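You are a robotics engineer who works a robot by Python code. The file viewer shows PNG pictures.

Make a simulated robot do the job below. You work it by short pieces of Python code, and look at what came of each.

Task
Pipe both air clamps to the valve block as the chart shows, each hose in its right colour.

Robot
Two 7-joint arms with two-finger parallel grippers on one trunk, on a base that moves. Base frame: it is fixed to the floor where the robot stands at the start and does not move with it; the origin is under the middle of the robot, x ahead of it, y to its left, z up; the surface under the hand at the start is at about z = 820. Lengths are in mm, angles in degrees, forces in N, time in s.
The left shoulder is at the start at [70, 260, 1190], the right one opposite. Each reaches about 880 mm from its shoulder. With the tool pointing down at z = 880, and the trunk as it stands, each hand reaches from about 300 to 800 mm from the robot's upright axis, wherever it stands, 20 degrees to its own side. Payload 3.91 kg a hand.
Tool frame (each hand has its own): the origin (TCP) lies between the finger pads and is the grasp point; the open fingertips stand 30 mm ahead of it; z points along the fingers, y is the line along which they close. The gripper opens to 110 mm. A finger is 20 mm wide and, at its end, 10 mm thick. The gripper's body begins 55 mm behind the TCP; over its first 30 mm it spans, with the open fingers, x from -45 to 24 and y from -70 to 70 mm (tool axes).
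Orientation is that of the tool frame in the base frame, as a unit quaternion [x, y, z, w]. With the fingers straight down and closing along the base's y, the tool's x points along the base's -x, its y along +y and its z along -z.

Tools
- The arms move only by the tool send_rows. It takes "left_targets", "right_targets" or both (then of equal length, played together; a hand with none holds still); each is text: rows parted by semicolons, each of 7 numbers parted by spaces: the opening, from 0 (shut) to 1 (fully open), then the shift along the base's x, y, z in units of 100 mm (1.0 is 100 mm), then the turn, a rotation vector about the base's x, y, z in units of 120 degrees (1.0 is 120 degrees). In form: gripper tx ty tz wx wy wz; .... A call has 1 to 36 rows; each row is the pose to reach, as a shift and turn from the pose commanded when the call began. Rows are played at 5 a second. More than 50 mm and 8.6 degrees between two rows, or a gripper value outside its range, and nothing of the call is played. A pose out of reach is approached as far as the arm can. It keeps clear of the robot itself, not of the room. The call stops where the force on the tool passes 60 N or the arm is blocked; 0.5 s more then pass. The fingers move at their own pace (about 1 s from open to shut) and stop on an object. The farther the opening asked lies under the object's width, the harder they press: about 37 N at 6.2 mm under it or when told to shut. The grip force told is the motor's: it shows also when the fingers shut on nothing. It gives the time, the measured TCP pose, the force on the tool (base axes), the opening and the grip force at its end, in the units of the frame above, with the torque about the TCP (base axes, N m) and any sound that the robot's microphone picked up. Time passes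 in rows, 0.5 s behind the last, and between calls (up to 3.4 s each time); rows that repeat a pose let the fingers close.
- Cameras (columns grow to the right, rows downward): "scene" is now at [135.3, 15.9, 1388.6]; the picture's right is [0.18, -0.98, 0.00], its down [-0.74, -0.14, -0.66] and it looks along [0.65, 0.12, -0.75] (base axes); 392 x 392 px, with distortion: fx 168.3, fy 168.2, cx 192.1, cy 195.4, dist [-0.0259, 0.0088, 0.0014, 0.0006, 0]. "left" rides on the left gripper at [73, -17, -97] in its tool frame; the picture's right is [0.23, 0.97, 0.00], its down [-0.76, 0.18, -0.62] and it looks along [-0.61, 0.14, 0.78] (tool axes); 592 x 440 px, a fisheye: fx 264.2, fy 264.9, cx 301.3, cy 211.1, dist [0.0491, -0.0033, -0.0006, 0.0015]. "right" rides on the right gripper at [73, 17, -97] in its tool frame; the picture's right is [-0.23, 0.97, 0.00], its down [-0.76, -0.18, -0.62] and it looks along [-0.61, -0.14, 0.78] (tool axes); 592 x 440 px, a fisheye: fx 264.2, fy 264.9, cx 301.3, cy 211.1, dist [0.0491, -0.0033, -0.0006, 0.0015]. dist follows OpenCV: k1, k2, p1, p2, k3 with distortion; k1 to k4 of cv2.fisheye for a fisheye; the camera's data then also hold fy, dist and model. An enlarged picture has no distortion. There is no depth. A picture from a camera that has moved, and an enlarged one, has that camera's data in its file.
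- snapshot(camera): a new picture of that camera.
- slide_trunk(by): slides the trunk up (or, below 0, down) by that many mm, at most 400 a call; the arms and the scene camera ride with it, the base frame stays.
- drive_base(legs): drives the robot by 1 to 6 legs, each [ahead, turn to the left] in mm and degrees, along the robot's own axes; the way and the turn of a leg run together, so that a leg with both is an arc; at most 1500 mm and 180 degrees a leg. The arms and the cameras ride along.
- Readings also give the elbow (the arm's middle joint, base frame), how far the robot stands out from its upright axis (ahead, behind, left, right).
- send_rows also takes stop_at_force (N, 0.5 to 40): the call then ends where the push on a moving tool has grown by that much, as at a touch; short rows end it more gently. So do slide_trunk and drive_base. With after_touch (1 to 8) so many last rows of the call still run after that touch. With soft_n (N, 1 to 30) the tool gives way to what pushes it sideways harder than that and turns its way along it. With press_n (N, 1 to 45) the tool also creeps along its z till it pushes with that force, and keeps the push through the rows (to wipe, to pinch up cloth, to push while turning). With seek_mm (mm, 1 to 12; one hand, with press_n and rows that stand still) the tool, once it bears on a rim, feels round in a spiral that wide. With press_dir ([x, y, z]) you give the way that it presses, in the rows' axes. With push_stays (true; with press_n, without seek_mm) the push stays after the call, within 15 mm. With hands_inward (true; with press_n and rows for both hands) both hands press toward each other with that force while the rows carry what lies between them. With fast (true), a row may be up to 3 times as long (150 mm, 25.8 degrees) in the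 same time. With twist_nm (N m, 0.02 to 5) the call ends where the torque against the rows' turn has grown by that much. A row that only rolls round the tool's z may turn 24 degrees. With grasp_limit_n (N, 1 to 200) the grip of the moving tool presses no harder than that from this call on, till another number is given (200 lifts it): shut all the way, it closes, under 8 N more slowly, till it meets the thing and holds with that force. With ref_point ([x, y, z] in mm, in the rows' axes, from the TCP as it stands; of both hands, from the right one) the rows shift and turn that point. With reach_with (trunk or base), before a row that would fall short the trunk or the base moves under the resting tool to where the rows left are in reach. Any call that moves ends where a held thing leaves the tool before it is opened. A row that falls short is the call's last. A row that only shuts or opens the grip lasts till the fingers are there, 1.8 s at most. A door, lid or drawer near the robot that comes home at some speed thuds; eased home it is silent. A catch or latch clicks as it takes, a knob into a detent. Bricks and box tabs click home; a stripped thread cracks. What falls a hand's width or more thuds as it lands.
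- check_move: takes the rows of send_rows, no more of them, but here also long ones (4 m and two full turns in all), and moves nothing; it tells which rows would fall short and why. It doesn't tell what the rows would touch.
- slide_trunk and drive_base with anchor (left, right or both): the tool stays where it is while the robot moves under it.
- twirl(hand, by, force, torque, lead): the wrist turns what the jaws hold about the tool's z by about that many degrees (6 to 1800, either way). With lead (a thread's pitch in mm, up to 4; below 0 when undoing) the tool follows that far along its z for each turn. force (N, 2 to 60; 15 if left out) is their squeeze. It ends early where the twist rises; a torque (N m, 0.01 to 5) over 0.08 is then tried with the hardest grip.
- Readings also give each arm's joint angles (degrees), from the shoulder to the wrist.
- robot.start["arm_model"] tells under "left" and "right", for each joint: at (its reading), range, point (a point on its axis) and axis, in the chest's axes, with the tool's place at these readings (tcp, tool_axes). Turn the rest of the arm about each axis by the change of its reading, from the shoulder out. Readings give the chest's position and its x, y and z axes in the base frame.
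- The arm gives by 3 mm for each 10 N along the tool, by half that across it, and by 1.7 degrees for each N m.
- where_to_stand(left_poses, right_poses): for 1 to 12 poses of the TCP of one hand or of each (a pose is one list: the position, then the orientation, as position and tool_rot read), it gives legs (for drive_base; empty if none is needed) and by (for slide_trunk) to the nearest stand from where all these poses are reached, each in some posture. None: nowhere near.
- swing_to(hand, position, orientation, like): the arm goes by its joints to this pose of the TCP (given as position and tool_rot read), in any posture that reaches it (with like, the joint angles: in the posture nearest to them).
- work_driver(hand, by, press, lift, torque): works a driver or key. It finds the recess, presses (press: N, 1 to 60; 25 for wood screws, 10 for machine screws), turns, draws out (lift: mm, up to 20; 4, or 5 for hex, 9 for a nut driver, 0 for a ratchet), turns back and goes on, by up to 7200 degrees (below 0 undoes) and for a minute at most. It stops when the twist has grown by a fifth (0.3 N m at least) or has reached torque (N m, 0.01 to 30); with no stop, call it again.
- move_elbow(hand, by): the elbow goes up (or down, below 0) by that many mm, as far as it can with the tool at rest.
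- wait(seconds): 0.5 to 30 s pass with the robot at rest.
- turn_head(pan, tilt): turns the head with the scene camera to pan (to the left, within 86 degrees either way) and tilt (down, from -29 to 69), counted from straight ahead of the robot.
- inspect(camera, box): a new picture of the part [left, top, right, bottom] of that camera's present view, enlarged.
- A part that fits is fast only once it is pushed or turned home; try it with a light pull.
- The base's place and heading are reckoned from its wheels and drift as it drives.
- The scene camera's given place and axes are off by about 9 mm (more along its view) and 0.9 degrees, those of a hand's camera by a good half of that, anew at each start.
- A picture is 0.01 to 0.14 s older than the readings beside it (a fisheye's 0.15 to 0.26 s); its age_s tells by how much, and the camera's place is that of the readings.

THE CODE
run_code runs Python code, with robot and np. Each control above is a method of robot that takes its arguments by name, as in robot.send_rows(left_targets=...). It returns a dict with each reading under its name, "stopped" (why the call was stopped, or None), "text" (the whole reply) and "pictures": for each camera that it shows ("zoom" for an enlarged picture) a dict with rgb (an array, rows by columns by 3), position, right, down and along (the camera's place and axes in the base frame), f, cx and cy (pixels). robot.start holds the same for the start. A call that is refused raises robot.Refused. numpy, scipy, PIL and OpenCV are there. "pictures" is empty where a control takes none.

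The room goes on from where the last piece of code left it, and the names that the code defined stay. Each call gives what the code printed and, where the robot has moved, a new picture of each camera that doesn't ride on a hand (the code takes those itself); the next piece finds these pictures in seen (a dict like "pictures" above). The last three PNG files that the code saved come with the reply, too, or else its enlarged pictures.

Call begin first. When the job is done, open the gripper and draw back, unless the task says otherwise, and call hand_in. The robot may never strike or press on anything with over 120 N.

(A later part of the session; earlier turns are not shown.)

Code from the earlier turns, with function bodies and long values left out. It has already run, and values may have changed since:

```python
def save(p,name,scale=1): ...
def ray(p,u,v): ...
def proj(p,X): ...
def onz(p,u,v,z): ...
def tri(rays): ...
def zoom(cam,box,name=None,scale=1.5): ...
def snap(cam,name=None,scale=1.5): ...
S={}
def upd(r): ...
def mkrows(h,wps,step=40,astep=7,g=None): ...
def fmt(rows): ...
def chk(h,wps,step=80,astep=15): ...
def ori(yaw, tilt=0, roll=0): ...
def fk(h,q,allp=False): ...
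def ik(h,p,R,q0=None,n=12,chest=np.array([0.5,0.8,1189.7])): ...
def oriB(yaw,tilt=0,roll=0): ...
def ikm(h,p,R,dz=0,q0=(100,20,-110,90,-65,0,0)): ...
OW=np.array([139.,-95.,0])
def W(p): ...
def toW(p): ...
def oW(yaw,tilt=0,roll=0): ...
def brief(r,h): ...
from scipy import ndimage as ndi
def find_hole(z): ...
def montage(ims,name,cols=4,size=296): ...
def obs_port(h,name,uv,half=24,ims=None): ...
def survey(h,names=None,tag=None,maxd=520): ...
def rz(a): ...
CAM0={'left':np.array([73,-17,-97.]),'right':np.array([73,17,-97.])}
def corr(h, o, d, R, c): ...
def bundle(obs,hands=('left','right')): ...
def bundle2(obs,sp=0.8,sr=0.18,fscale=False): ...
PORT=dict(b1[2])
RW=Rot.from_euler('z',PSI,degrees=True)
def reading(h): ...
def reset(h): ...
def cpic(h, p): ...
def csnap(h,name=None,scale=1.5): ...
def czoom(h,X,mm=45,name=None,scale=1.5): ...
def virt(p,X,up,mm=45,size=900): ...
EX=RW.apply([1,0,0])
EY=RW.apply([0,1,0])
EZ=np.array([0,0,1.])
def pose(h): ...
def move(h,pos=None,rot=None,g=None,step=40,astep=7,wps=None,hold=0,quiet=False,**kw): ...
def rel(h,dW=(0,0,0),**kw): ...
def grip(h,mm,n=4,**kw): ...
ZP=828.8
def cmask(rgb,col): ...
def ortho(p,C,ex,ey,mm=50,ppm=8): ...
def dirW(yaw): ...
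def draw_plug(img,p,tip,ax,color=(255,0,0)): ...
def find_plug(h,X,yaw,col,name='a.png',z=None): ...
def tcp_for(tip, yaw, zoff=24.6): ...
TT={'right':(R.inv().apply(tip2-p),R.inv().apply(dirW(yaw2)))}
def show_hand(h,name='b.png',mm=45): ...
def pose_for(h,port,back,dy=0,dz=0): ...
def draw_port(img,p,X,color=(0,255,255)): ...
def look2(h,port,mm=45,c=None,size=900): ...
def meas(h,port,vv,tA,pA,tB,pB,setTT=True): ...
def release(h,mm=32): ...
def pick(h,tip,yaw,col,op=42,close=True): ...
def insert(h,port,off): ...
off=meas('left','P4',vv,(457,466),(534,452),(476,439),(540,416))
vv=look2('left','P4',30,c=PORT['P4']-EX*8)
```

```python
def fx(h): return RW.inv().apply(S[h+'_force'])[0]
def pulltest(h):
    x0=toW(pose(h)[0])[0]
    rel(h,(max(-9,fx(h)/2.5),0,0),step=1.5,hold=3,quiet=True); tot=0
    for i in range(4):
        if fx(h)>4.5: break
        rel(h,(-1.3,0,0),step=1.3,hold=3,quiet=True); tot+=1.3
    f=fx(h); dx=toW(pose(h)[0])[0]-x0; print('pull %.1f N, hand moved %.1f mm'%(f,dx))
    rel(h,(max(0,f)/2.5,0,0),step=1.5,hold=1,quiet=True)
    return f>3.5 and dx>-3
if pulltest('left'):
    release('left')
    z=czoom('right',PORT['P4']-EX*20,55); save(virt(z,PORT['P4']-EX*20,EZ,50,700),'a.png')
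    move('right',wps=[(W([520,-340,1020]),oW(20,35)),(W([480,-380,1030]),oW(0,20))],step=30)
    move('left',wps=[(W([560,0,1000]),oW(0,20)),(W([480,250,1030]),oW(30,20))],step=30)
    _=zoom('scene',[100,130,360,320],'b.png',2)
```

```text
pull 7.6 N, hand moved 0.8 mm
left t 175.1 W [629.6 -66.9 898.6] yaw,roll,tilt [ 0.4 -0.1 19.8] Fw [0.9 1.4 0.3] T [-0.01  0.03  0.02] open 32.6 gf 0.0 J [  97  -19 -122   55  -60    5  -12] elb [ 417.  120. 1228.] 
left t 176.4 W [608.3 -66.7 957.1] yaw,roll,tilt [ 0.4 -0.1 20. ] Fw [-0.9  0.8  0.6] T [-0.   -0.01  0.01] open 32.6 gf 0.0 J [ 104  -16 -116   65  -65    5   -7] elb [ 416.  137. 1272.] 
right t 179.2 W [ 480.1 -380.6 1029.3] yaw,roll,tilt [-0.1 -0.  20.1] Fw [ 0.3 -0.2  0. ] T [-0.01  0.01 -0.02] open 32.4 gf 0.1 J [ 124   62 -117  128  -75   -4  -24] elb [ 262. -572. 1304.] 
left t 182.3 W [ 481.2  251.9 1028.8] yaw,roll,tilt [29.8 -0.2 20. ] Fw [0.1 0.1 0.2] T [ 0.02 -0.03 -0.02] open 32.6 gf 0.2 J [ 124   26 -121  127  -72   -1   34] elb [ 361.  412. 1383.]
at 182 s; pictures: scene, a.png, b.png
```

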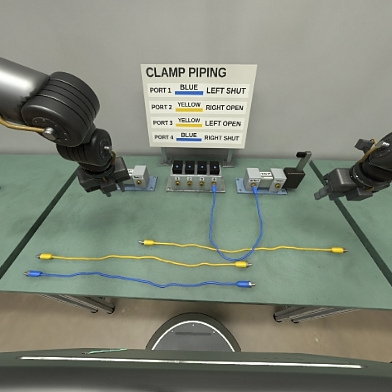

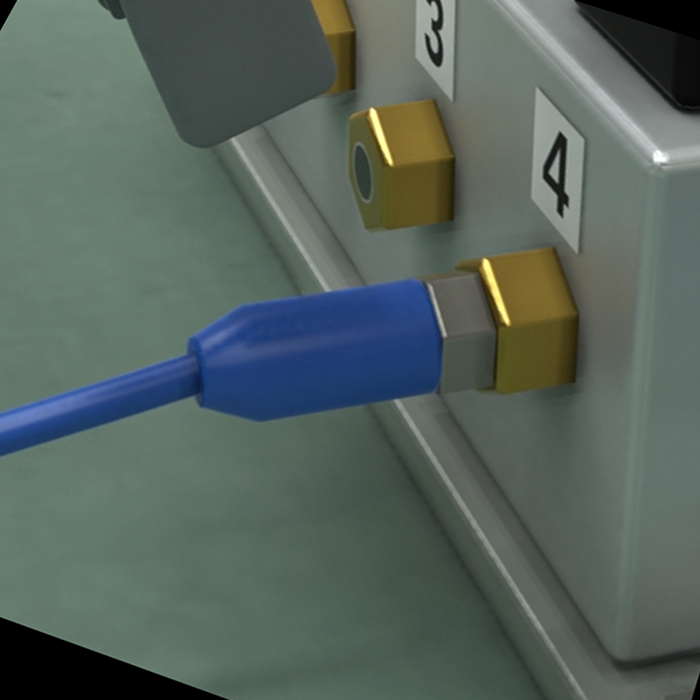

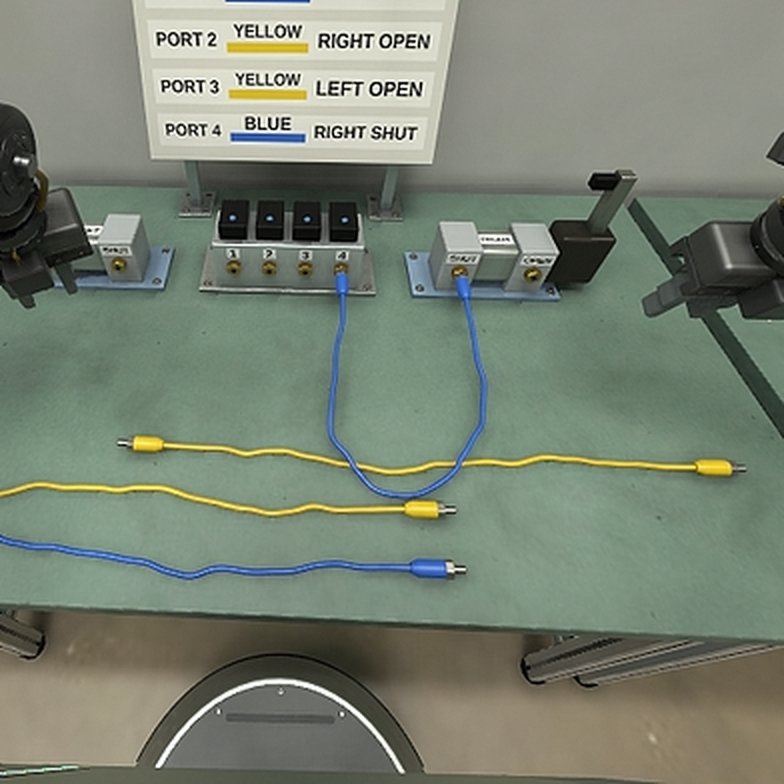

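```python
sc=snap('scene'); X=onz(sc,148,242,ZP); print(toW(X))
c=chk('left',[(W([415,160,900]),oW(90,20))])
move('left',W([415,160,900]),oW(90,20),g=0.42,step=30,hold=1)
tip,yaw=find_plug('left',X,90,'y','c.png')
tip,yaw=pick('left',tip,yaw,'y')
```

```text
[416.49 171.17 828.8 ]
every row is in reach
left t 184.9 W [414.  159.4 901.1] yaw,roll,tilt [90.  -0.2 19.8] Fw [0.6 0.9 0. ] T [0.   0.   0.02] open 46.3 gf 0.0 J [ 107    2 -124  117  -72    7  108] elb [ 430.  257. 1293.] 
plug tip W [406.5 205.4 828.8] yaw 89.6 width 16.9 front [17.  17.1]
plug tip W [407.7 204.7 828.8] yaw 89.6 width 17.0 front [17.  17.2]
left t 189.2 W [405.8 161.5 851.6] yaw,roll,tilt [89.5 -0.1 20.3] Fw [-0.5  0.3  0.8] T [-0.01  0.07 -0.02] open 42.3 gf 0.0 J [ 101    0 -129  114  -70    2  108] elb [ 438.  245. 1253.] STOP: stopped in row 10 (left hand): the force on the tool changed by as much as was asked; the commanded pose now lies on the row's line, as far along as the tool got
   > stopped in row 10 (left hand): the force on the tool changed by as much as was asked; the commanded pose now lies on the row's line, as far along as the tool got
left t 191.4 W [408.7 161.8 850.7] yaw,roll,tilt [89.7  0.  20.3] Fw [ 0.2  0.  -0.7] T [-0.   -0.01  0.  ] open 15.5 gf 36.4 J [ 101    0 -129  114  -70    2  108] elb [ 438.  245. 1253.] 
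TT [32.57 -1.29 35.44]
left t 192.5 W [407.6 162.5 892. ] yaw,roll,tilt [89.6 -0.  20.2] Fw [-0.2  0.5 -0.2] T [0.03 0.02 0.02] open 15.5 gf 36.7 J [ 106    1 -125  118  -71    6  108] elb [ 435.  253. 1286.]
at 193 s; pictures: scene, c.png, a.png, b.png
```

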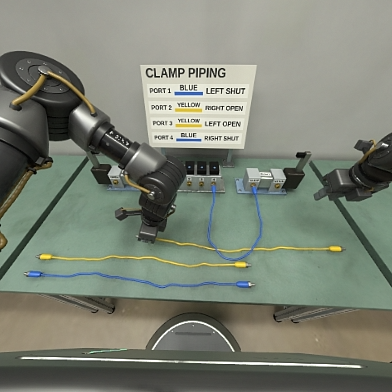

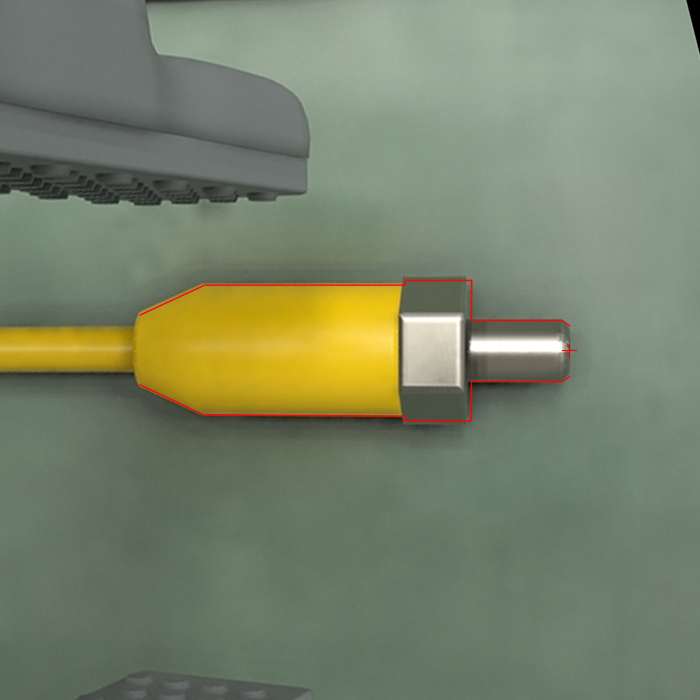

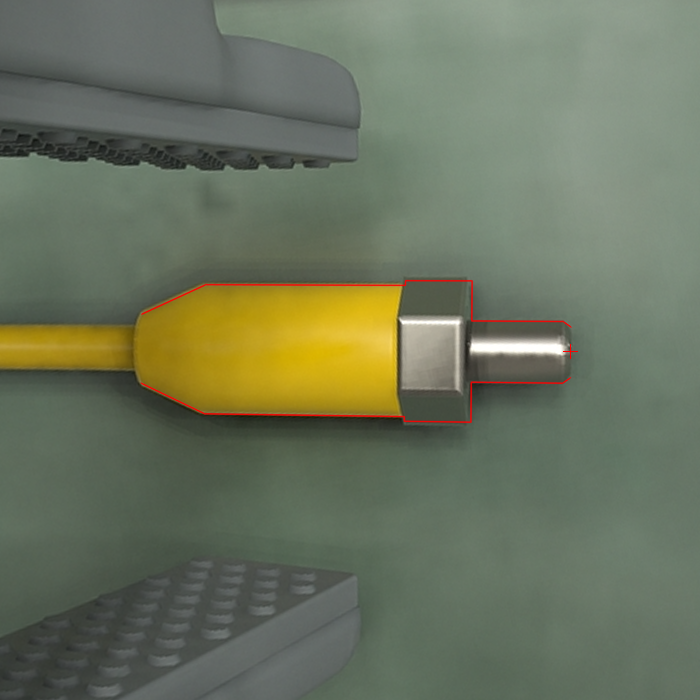

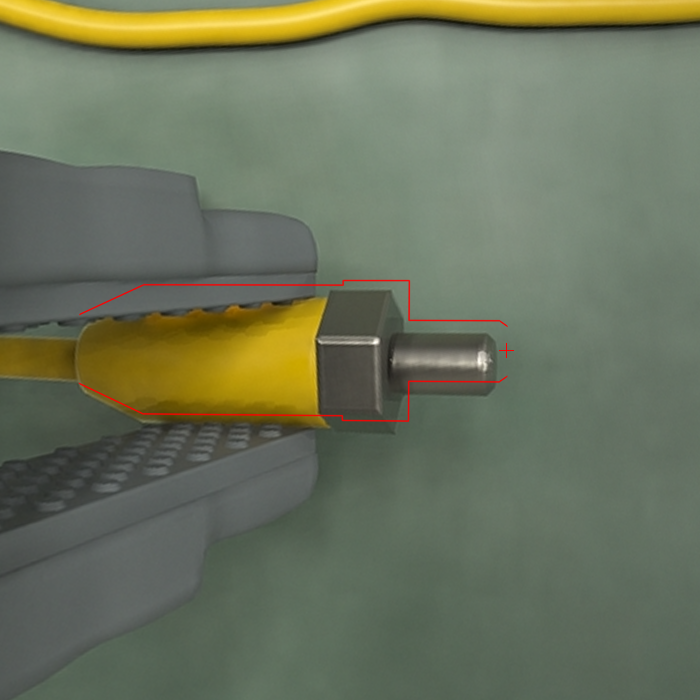

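```python
P,R=pose_for('left','P2',35); print(toW(P))
move('left',wps=[(W([480,125,915]),oW(55,20)),(W([545,70,915]),oW(20,20)),(P,R)],step=15,astep=5)
move('right',wps=[(W([530,-300,1000]),oW(35,45)),(W([560,-200,950]),oW(65,68))],step=30,hold=1)
vv=look2('left','P2',55)
```

```text
[579.25  36.01 897.37]
left t 197.1 W [579.8  36.1 895.7] yaw,roll,tilt [-0.1 -0.1 19.9] Fw [-0.  -0.2 -0.3] T [-0.01 -0.01  0.  ] open 15.4 gf 36.6 J [ 104   -3 -126   89  -54   -5    1] elb [ 434.  224. 1274.] 
right t 200.6 W [ 559.8 -199.2  950.7] yaw,roll,tilt [64.7 -0.1 67.9] Fw [-0.6 -0.9 -0.4] T [ 0.    0.02 -0.03] open 32.4 gf 0.1 J [  84   59 -114  109    2   10 -108] elb [ 298. -563. 1164.] 
left tip px [342. 456.] port px [617. 443.]
right tip px [346. 466.] port px [613. 426.]
at 203 s; pictures: scene, a.png, b.png
```

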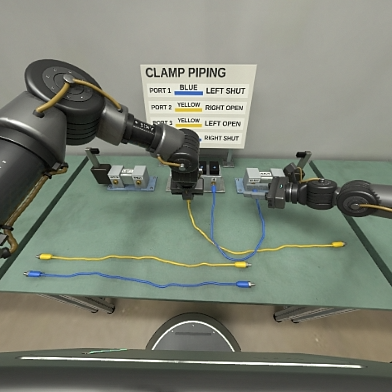

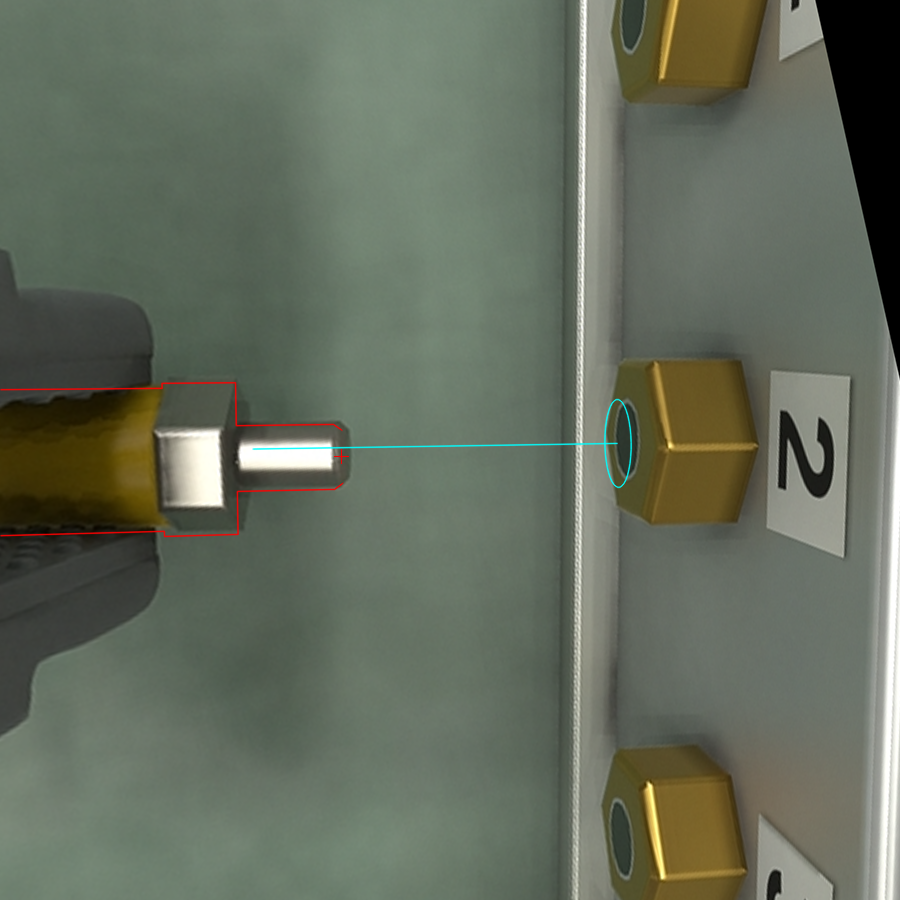

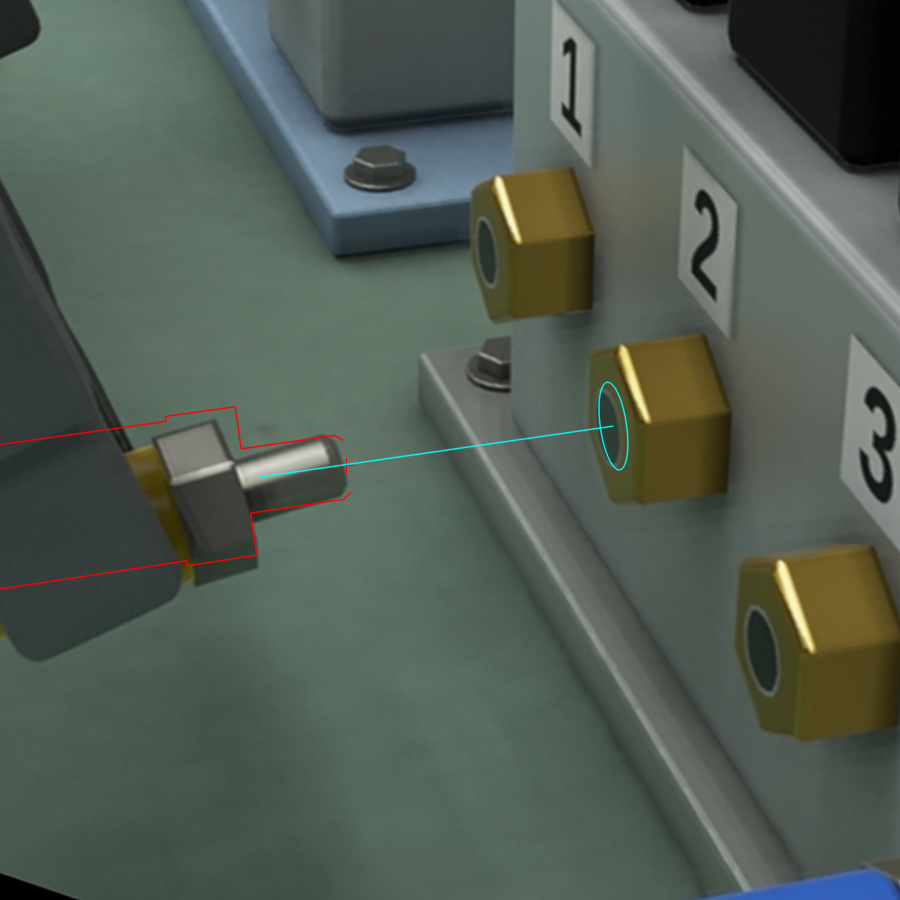

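```python
def axis_from(h,vv,lA,lB):
    ns=[np.cross(ray(v,*l[0])[1],ray(v,*l[1])[1]) for v,l in zip(vv,(lA,lB))]
    a=np.cross(*ns); a/=np.linalg.norm(a); a*=np.sign(a@EX); w=RW.inv().apply(a)
    print('axis W',w,'yaw %.1f pitch %.1f'%(np.degrees(np.arctan2(w[1],w[0])),np.degrees(np.arcsin(w[2]))))
    return a
off=meas('left','P2',vv,(350,455),(626,439),(338,464),(609,423))
a=axis_from('left',vv,((160,458),(350,455)),((244,490),(338,464.4)))
p,R=pose('left'); a_t=R.inv().apply(a); print(a_t)
C=W([700,10,960]); za=czoom('left',C,70); zb=czoom('right',C,70)
va=virt(za,C,EY,70,800); vb=virt(zb,C,EZ,70,800); save(va,'a.png'); save(vb,'b.png')
_=csnap('right','c.png')
```

```text
tip - port (W) [-34.77  -1.33   0.51] res [0.26 0.26] tip in tool [32.3  0.3 35.2]
axis W [0.99 0.01 0.13] yaw 0.8 pitch 7.6
[ 0.98 -0.01  0.21]
at 205 s; pictures: a.png, b.png, c.png
```

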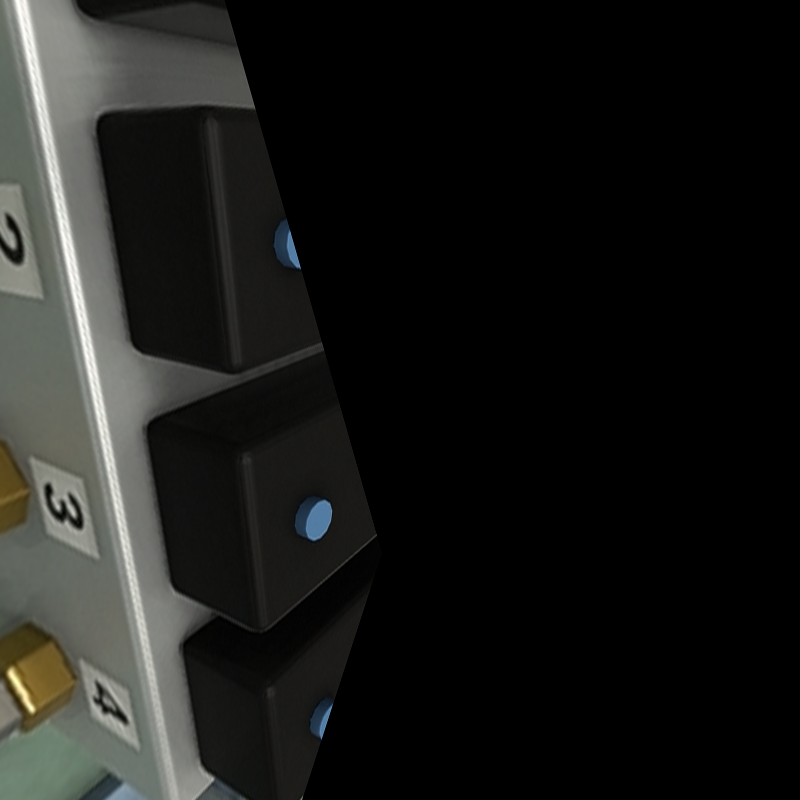

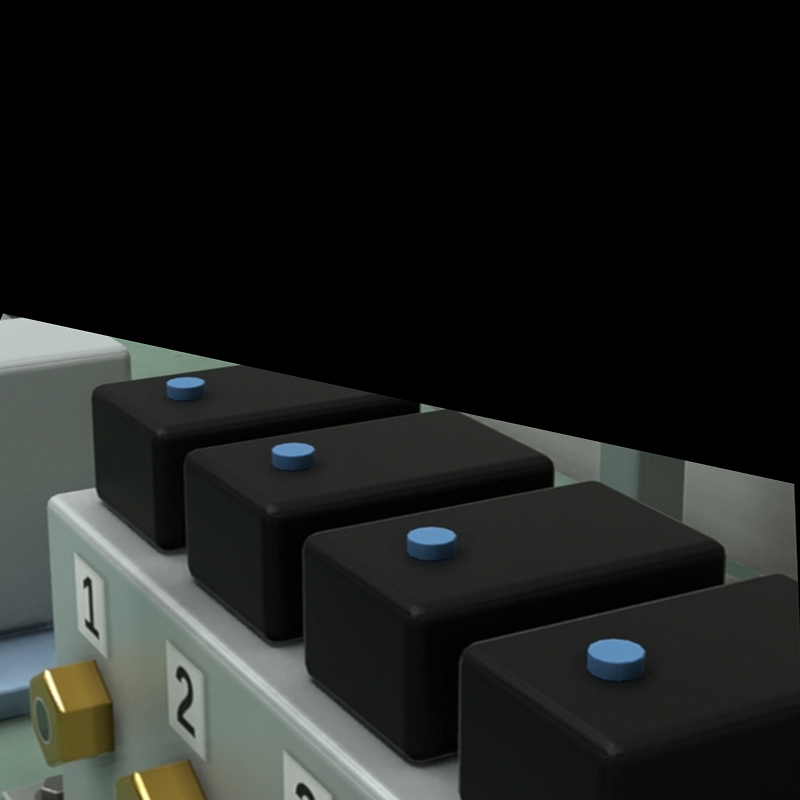

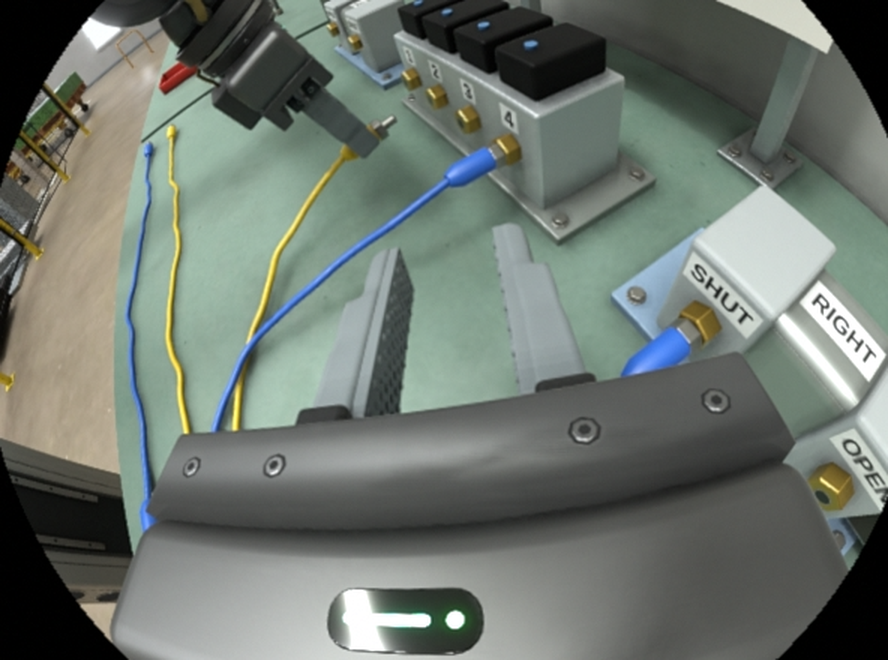

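```python
X,e=tri([ray(va,317,519),ray(vb,431,537)]); print('button top',toW(X),e)
TT['left']=(TT['left'][0],np.array([a_t[0],0,a_t[2]])/np.hypot(a_t[0],a_t[2]))
P,R=pose_for('left','P2',14); print(toW(P),'camera',toW(P+R.apply(CAM0['left'])))
move('left',P,R,step=6,astep=2,hold=2)
vv=look2('left','P2',32)
_=csnap('right','c.png')
```

```text
button top [692.43 -15.18 944.93] [0.8481011471207937, 0.8481011471206379]
[603.91  36.28 902.64] camera [ 654.36   53.28 1013.07]
left t 206.7 W [604.7  36.6 901.6] yaw,roll,tilt [-0.4 -0.2 12.6] Fw [ 1.  -0.6  0.4] T [0.03 0.02 0.02] open 15.4 gf 37.5 J [ 104   -4 -126   77  -54    8   -8] elb [ 437.  218. 1269.] 
left tip px [414. 450.] port px [599. 451.]
right tip px [416. 462.] port px [590. 422.]
at 213 s; pictures: scene, a.png, b.png, c.png
```

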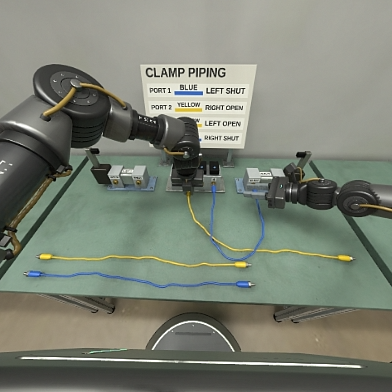

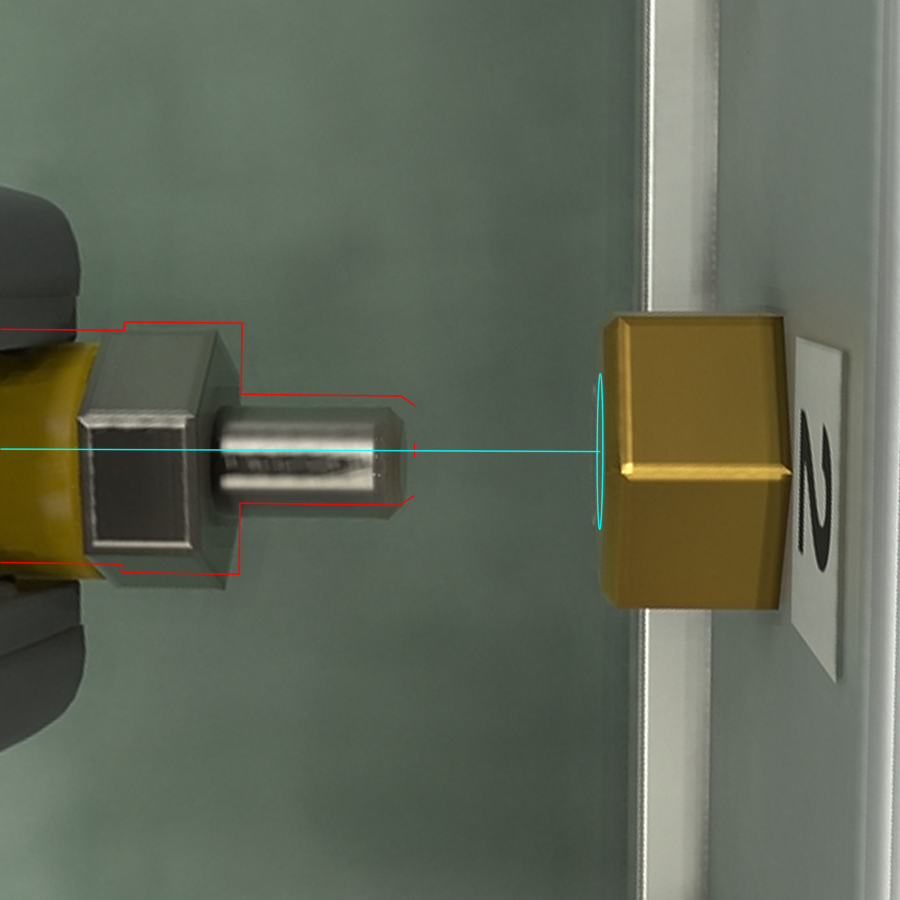

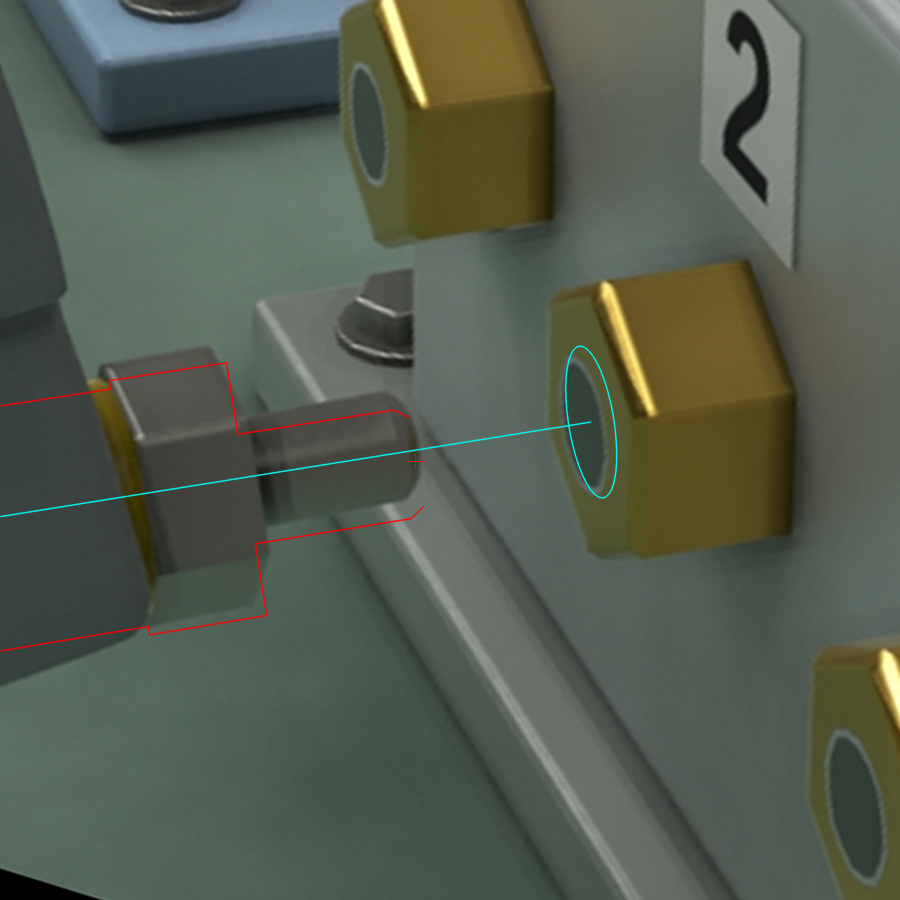

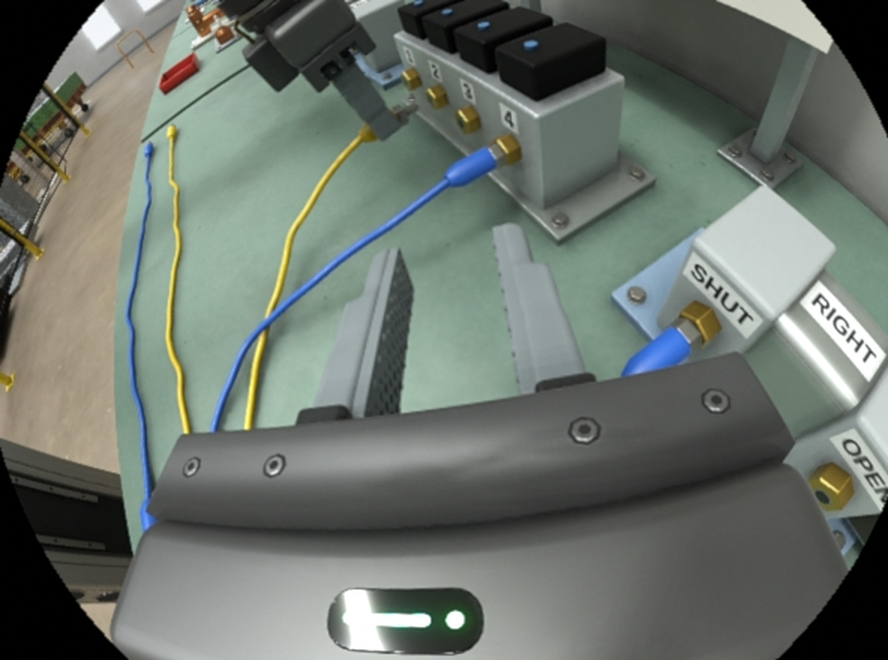

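```python
off=meas('left','P2',vv,(403,463),(595,455),(411,443),(585,427))
rel('left',np.array([-5,0,0])-off,step=5,hold=2)
vv=look2('left','P2',30)
```

```text
tip - port (W) [-13.38  -0.53   1.31] res [0.13 0.13] tip in tool [32.5  0.7 33. ]
left t 217.4 W [613.3  36.1 899.6] yaw,roll,tilt [-0.2  0.3 12.5] Fw [0.7 0.6 0.1] T [ 0.   -0.03 -0.01] open 15.4 gf 37.2 J [ 103   -5 -127   75  -54   10   -9] elb [ 435.  208. 1265.] 
left tip px [475. 454.] port px [546. 447.]
right tip px [474. 453.] port px [539. 428.]
at 221 s; pictures: scene, a.png, b.png
```

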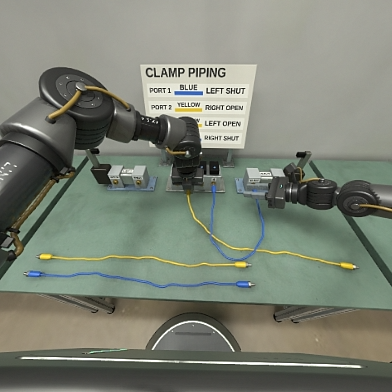

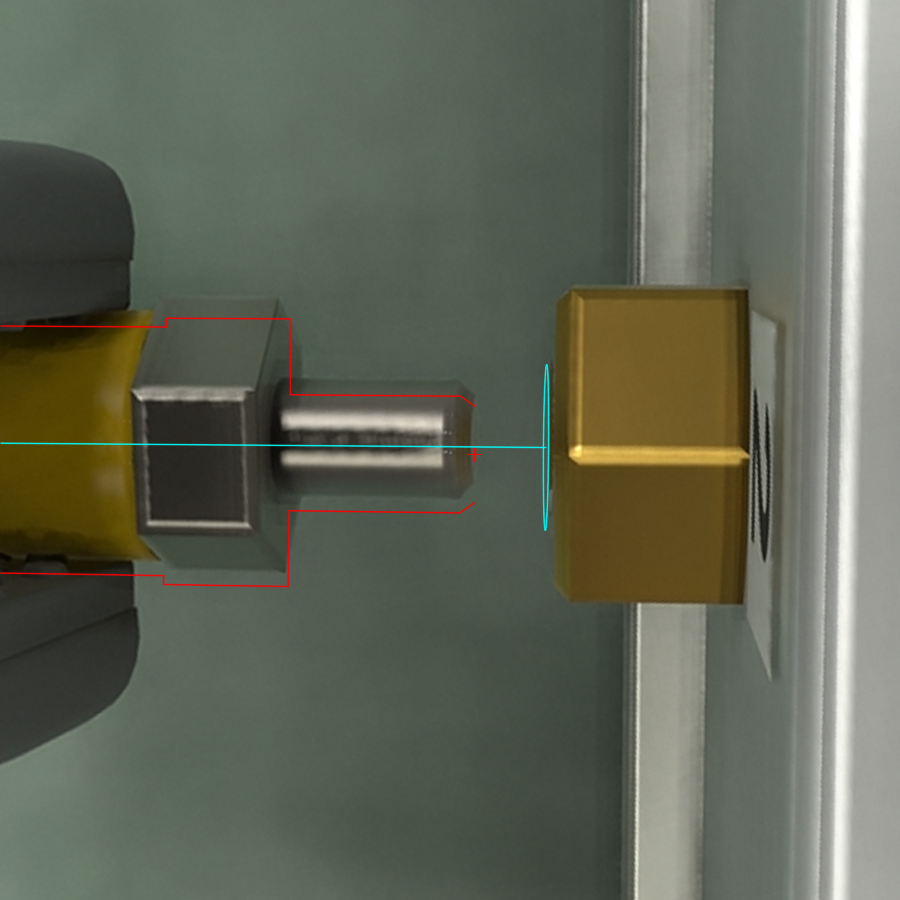

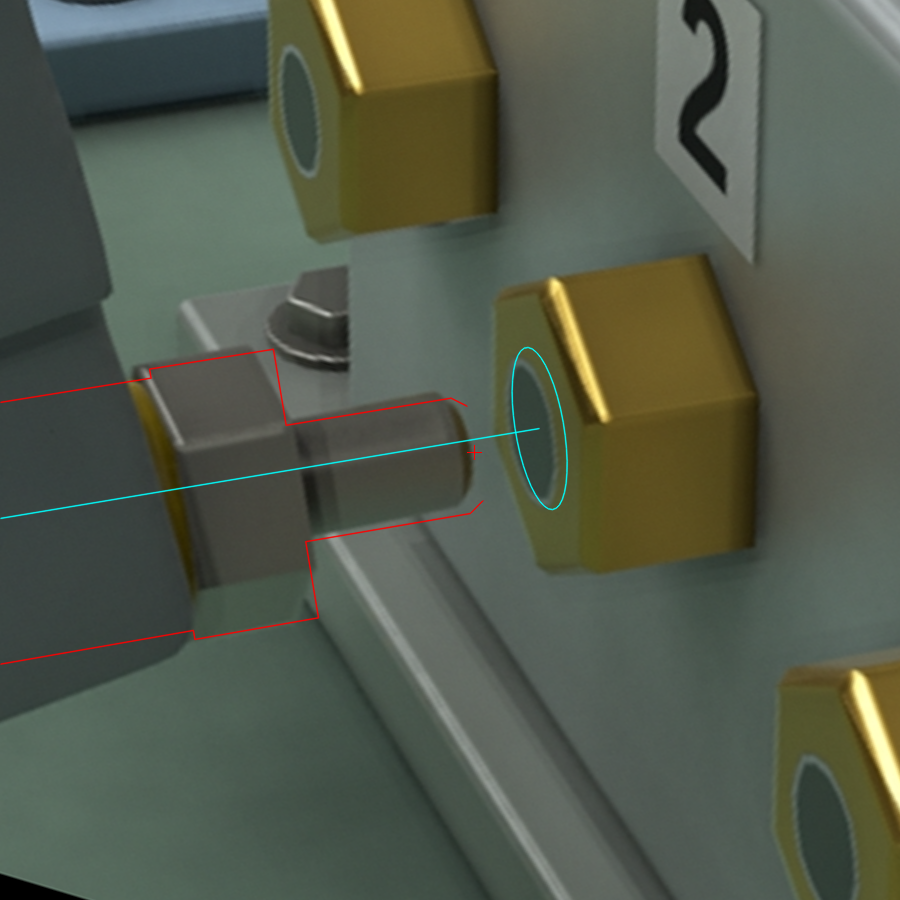

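```python
off=meas('left','P2',vv,(472,440),(553,442),(463,448),(533,434))
insert('left','P2',off)
z=zoom('scene',[290,215,390,315],'c.png',1.5)
def plugblobs(z,col):
    m=cmask(z['rgb'],col); dt=ndi.distance_transform_edt(m); v,u=np.unravel_index(dt.argmax(),dt.shape); return onz(z,u,v,ZP)
print(toW(plugblobs(z,'y')))
```

```text
tip - port (W) [-5.18  0.01 -0.13] res [0.22 0.22] tip in tool [32.3  0.1 32.3]
left t 229.5 W [624.9  37.4 900.3] yaw,roll,tilt [-0.4  0.4 12.4] Fw [-2.3 -2.5 -0.8] T [-0.05  0.06 -0.04] open 15.4 gf 36.6 J [ 102   -6 -126   70  -56   11  -13] elb [ 437.  209. 1257.] STOP: stopped in row 21 (left hand): the force on the tool changed by as much as was asked; the commanded pose now lies on the row's line, as far along as the tool got
   > stopped in row 21 (left hand): the force on the tool changed by as much as was asked; the commanded pose now lies on the row's line, as far along as the tool got
depth 6.4
left t 233.2 W [632.2  36.6 901.1] yaw,roll,tilt [-0.5  0.3 11.4] Fw [-16.9   1.1   0.6] T [0.   0.47 0.07] open 15.4 gf 36.8 J [ 101   -7 -126   66  -56   14  -15] elb [ 437.  200. 1253.] 
   > heard: snap
depth 13.7
[ 333.73 -496.85  828.8 ]
at 233 s; pictures: scene, c.png
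```

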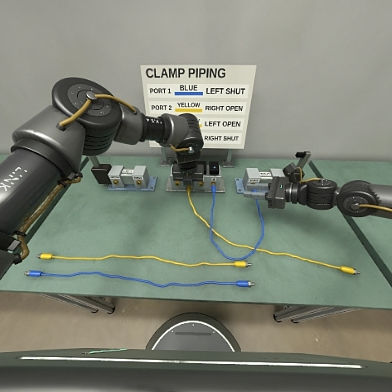

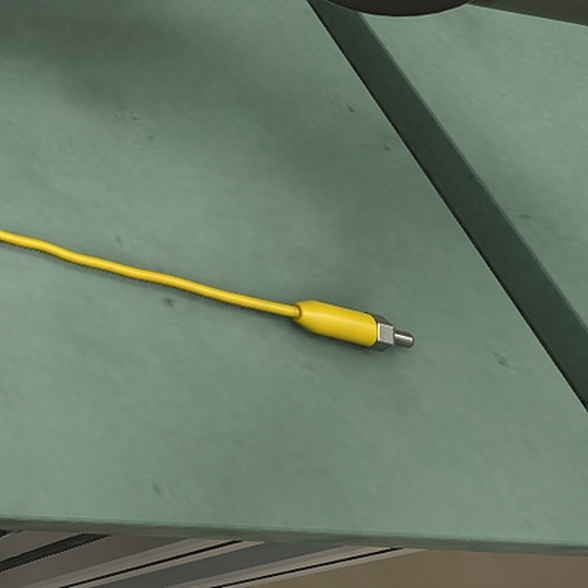

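```python
if pulltest('left'):
    release('left')
    z=czoom('right',PORT['P2']-EX*20,55); save(virt(z,PORT['P2']-EX*20,EZ,50,700),'c.png')
z=zoom('scene',[290,215,390,315]); X=plugblobs(z,'y'); print(toW(X))
wp=[(W([500,-330,1000]),oW(20,35))]
move('right',wps=wp,step=30,g=0.42)
wp=[(W([400,-440,980]),oW(-50,20)),(X+W([0,10,75])-OW,oW(-100,20))]
c=chk('right',wp)
if 'every row' in c['text']:
    move('right',wps=wp,step=30,hold=1)
    z=zoom('scene',[290,215,390,315]); 
    tip,yaw=find_plug('right',X,-100,'y','a.png')
```

```text
pull 5.2 N, hand moved -1.3 mm
left t 241.8 W [630.8  36.3 901.8] yaw,roll,tilt [-0.4  0.1 12.6] Fw [-0.6  0.4  0. ] T [ 0.01  0.04 -0.01] open 32.2 gf 0.1 J [ 101   -6 -126   69  -56   11  -14] elb [ 438.  205. 1258.] 
left t 243.2 W [615.3  36.6 960.2] yaw,roll,tilt [ 0.1  0.2 12.5] Fw [-0.4  0.4  0.2] T [0.   0.01 0.04] open 32.2 gf 0.0 J [ 108   -4 -122   75  -60   13  -11] elb [ 427.  220. 1297.] 
[ 333.49 -497.88  828.8 ]
right t 245.3 W [ 499.2 -329.6 1000.5] yaw,roll,tilt [20.  -0.2 35.2] Fw [ 0.1 -0.2  0. ] T [-0.02 -0.   -0.02] open 46.6 gf 0.1 J [ 116   66 -117  133  -56  -19  -47] elb [ 250. -591. 1257.] 
every row is in reach
right t 249.7 W [ 333.4 -489.1  902.8] yaw,roll,tilt [-100.3    0.3   19.6] Fw [-0.3  0.1  0.5] T [ 0.01 -0.   -0.01] open 46.6 gf 0.0 J [ 121   63 -144  134  -81  -13   78] elb [ 260. -581. 1266.] 
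plug tip W [ 327.7 -519.5  828.8] yaw -103.2 width 16.8 front [17.1 16.9]
at 250 s; pictures: scene, c.png, a.png
```

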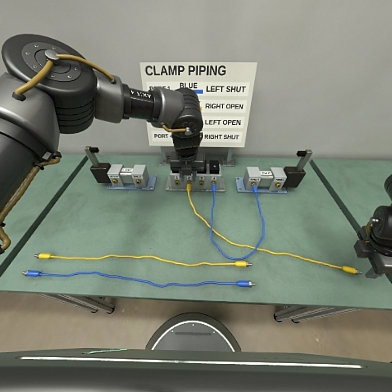

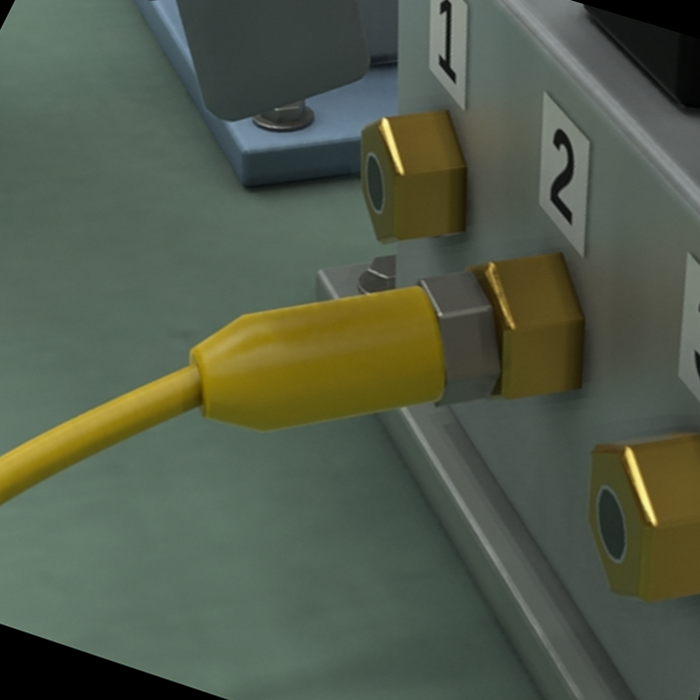

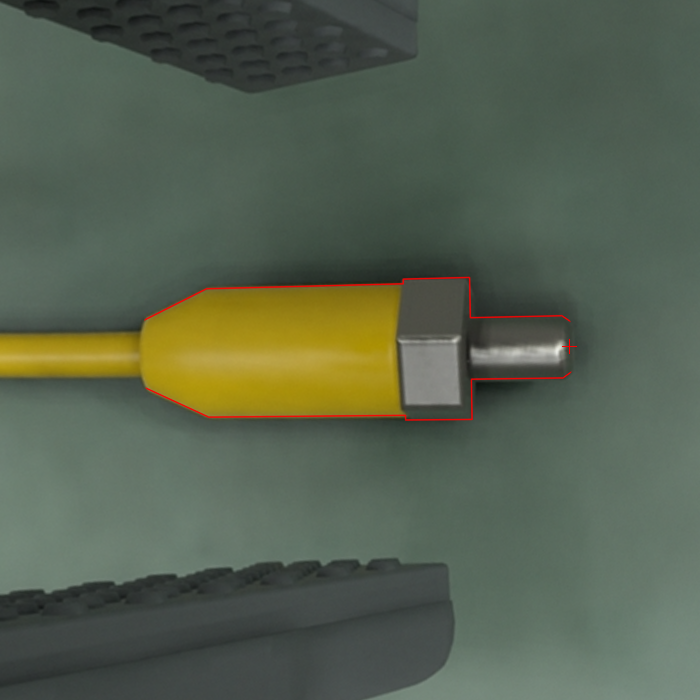

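```python
GS=34.5
P,R=tcp_for(tip,yaw); c=chk('right',[(P+[0,0,30],R),(P+[0,0,-3],R)])
if 'every row' in c['text']:
    tip,yaw=pick('right',tip,yaw,'y')
```

```text
every row is in reach
plug tip W [ 328.1 -519.2  828.8] yaw -103.4 width 17.0 front [17.2 16.9]
right t 254.7 W [ 339.4 -474.8  851.9] yaw,roll,tilt [-103.6   -0.2   20.4] Fw [ 0.6 -0.4  0.4] T [ 0.02 -0.01  0.  ] open 42.3 gf 0.1 J [ 110   57 -144  129  -74  -17   82] elb [ 304. -559. 1244.] STOP: stopped in row 12 (right hand): the force on the tool changed by as much as was asked; the commanded pose now lies on the row's line, as far along as the tool got
   > stopped in row 12 (right hand): the force on the tool changed by as much as was asked; the commanded pose now lies on the row's line, as far along as the tool got
right t 256.5 W [ 338.2 -475.2  852.3] yaw,roll,tilt [-103.6   -0.2   20.4] Fw [ 0.1 -0.   1.2] T [ 0.    0.01 -0.02] open 15.4 gf 37.1 J [ 110   57 -144  129  -74  -17   82] elb [ 299. -559. 1243.] 
TT [34.09 -0.51 37.79]
right t 257.6 W [ 338.9 -476.   890.7] yaw,roll,tilt [-103.6   -0.2   20.4] Fw [ 0.6 -0.1  0.2] T [ 0.02 -0.05 -0.01] open 15.4 gf 36.7 J [ 117   59 -143  133  -79  -12   84] elb [ 285. -567. 1263.]
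at 258 s; pictures: scene, a.png, b.png
```

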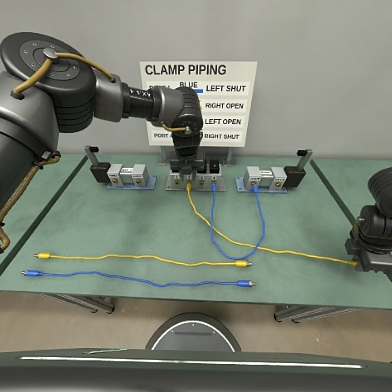

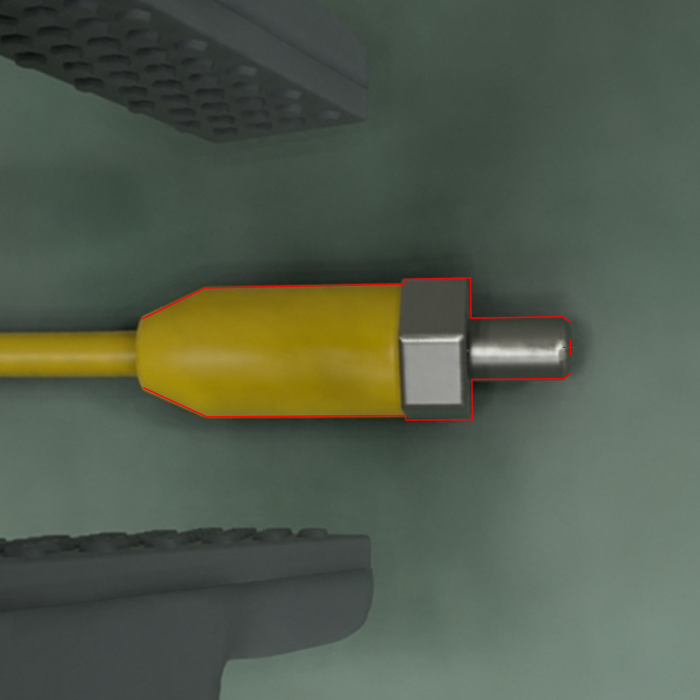

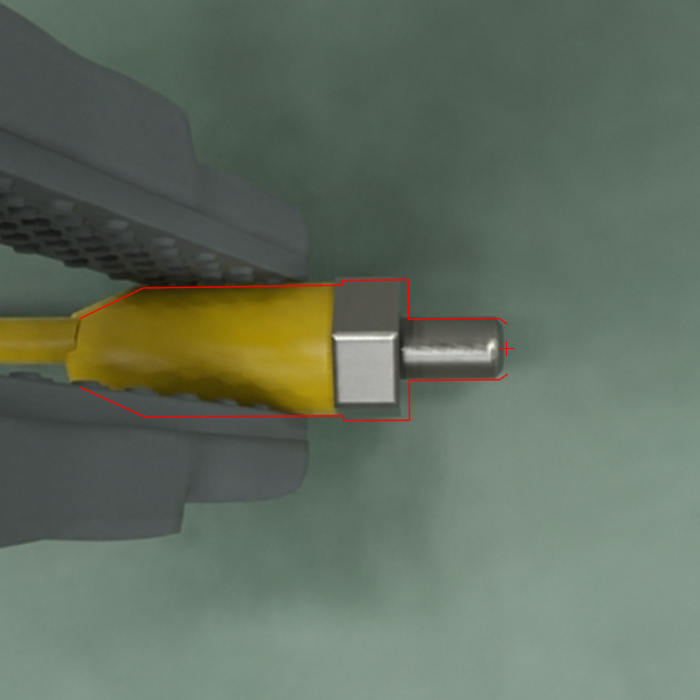

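```python
P,R=pose_for('right','RO',22); print(toW(P))
wp=[(W([430,-440,915]),oW(-65,20)),(W([525,-380,915]),oW(-22,20)),(P,R)]
c=chk('right',wp)
move('right',wps=wp,step=15,astep=5)
wp=[(W([560,60,1000]),oW(-15,30)),(W([550,-60,950]),oW(-65,65))]
c=chk('left',wp)
move('left',wps=wp,step=30,hold=1)
vv=look2('right','RO',38)
```

```text
[ 589.82 -342.19  899.39]
every row is in reach
right t 262.6 W [ 590.2 -341.5  900.9] yaw,roll,tilt [ 0.2  0.3 19.9] Fw [0.2 1.2 0.6] T [ 0.01 -0.02 -0.04] open 15.4 gf 37.2 J [ 104   46 -122  102  -55  -11  -35] elb [ 360. -505. 1247.] 
every row is in reach
left t 265.8 W [549.4 -58.7 949. ] yaw,roll,tilt [-65.    0.1  65.1] Fw [-0.5 -0.3 -0.2] T [-0.   -0.02  0.  ] open 32.2 gf 0.1 J [  89   19 -119  105    4  -19  -90] elb [ 427.  372. 1176.] 
right tip px [368. 441.] port px [622. 460.]
left tip px [527. 456.] port px [285. 432.]
at 266 s; pictures: scene, a.png, b.png
```

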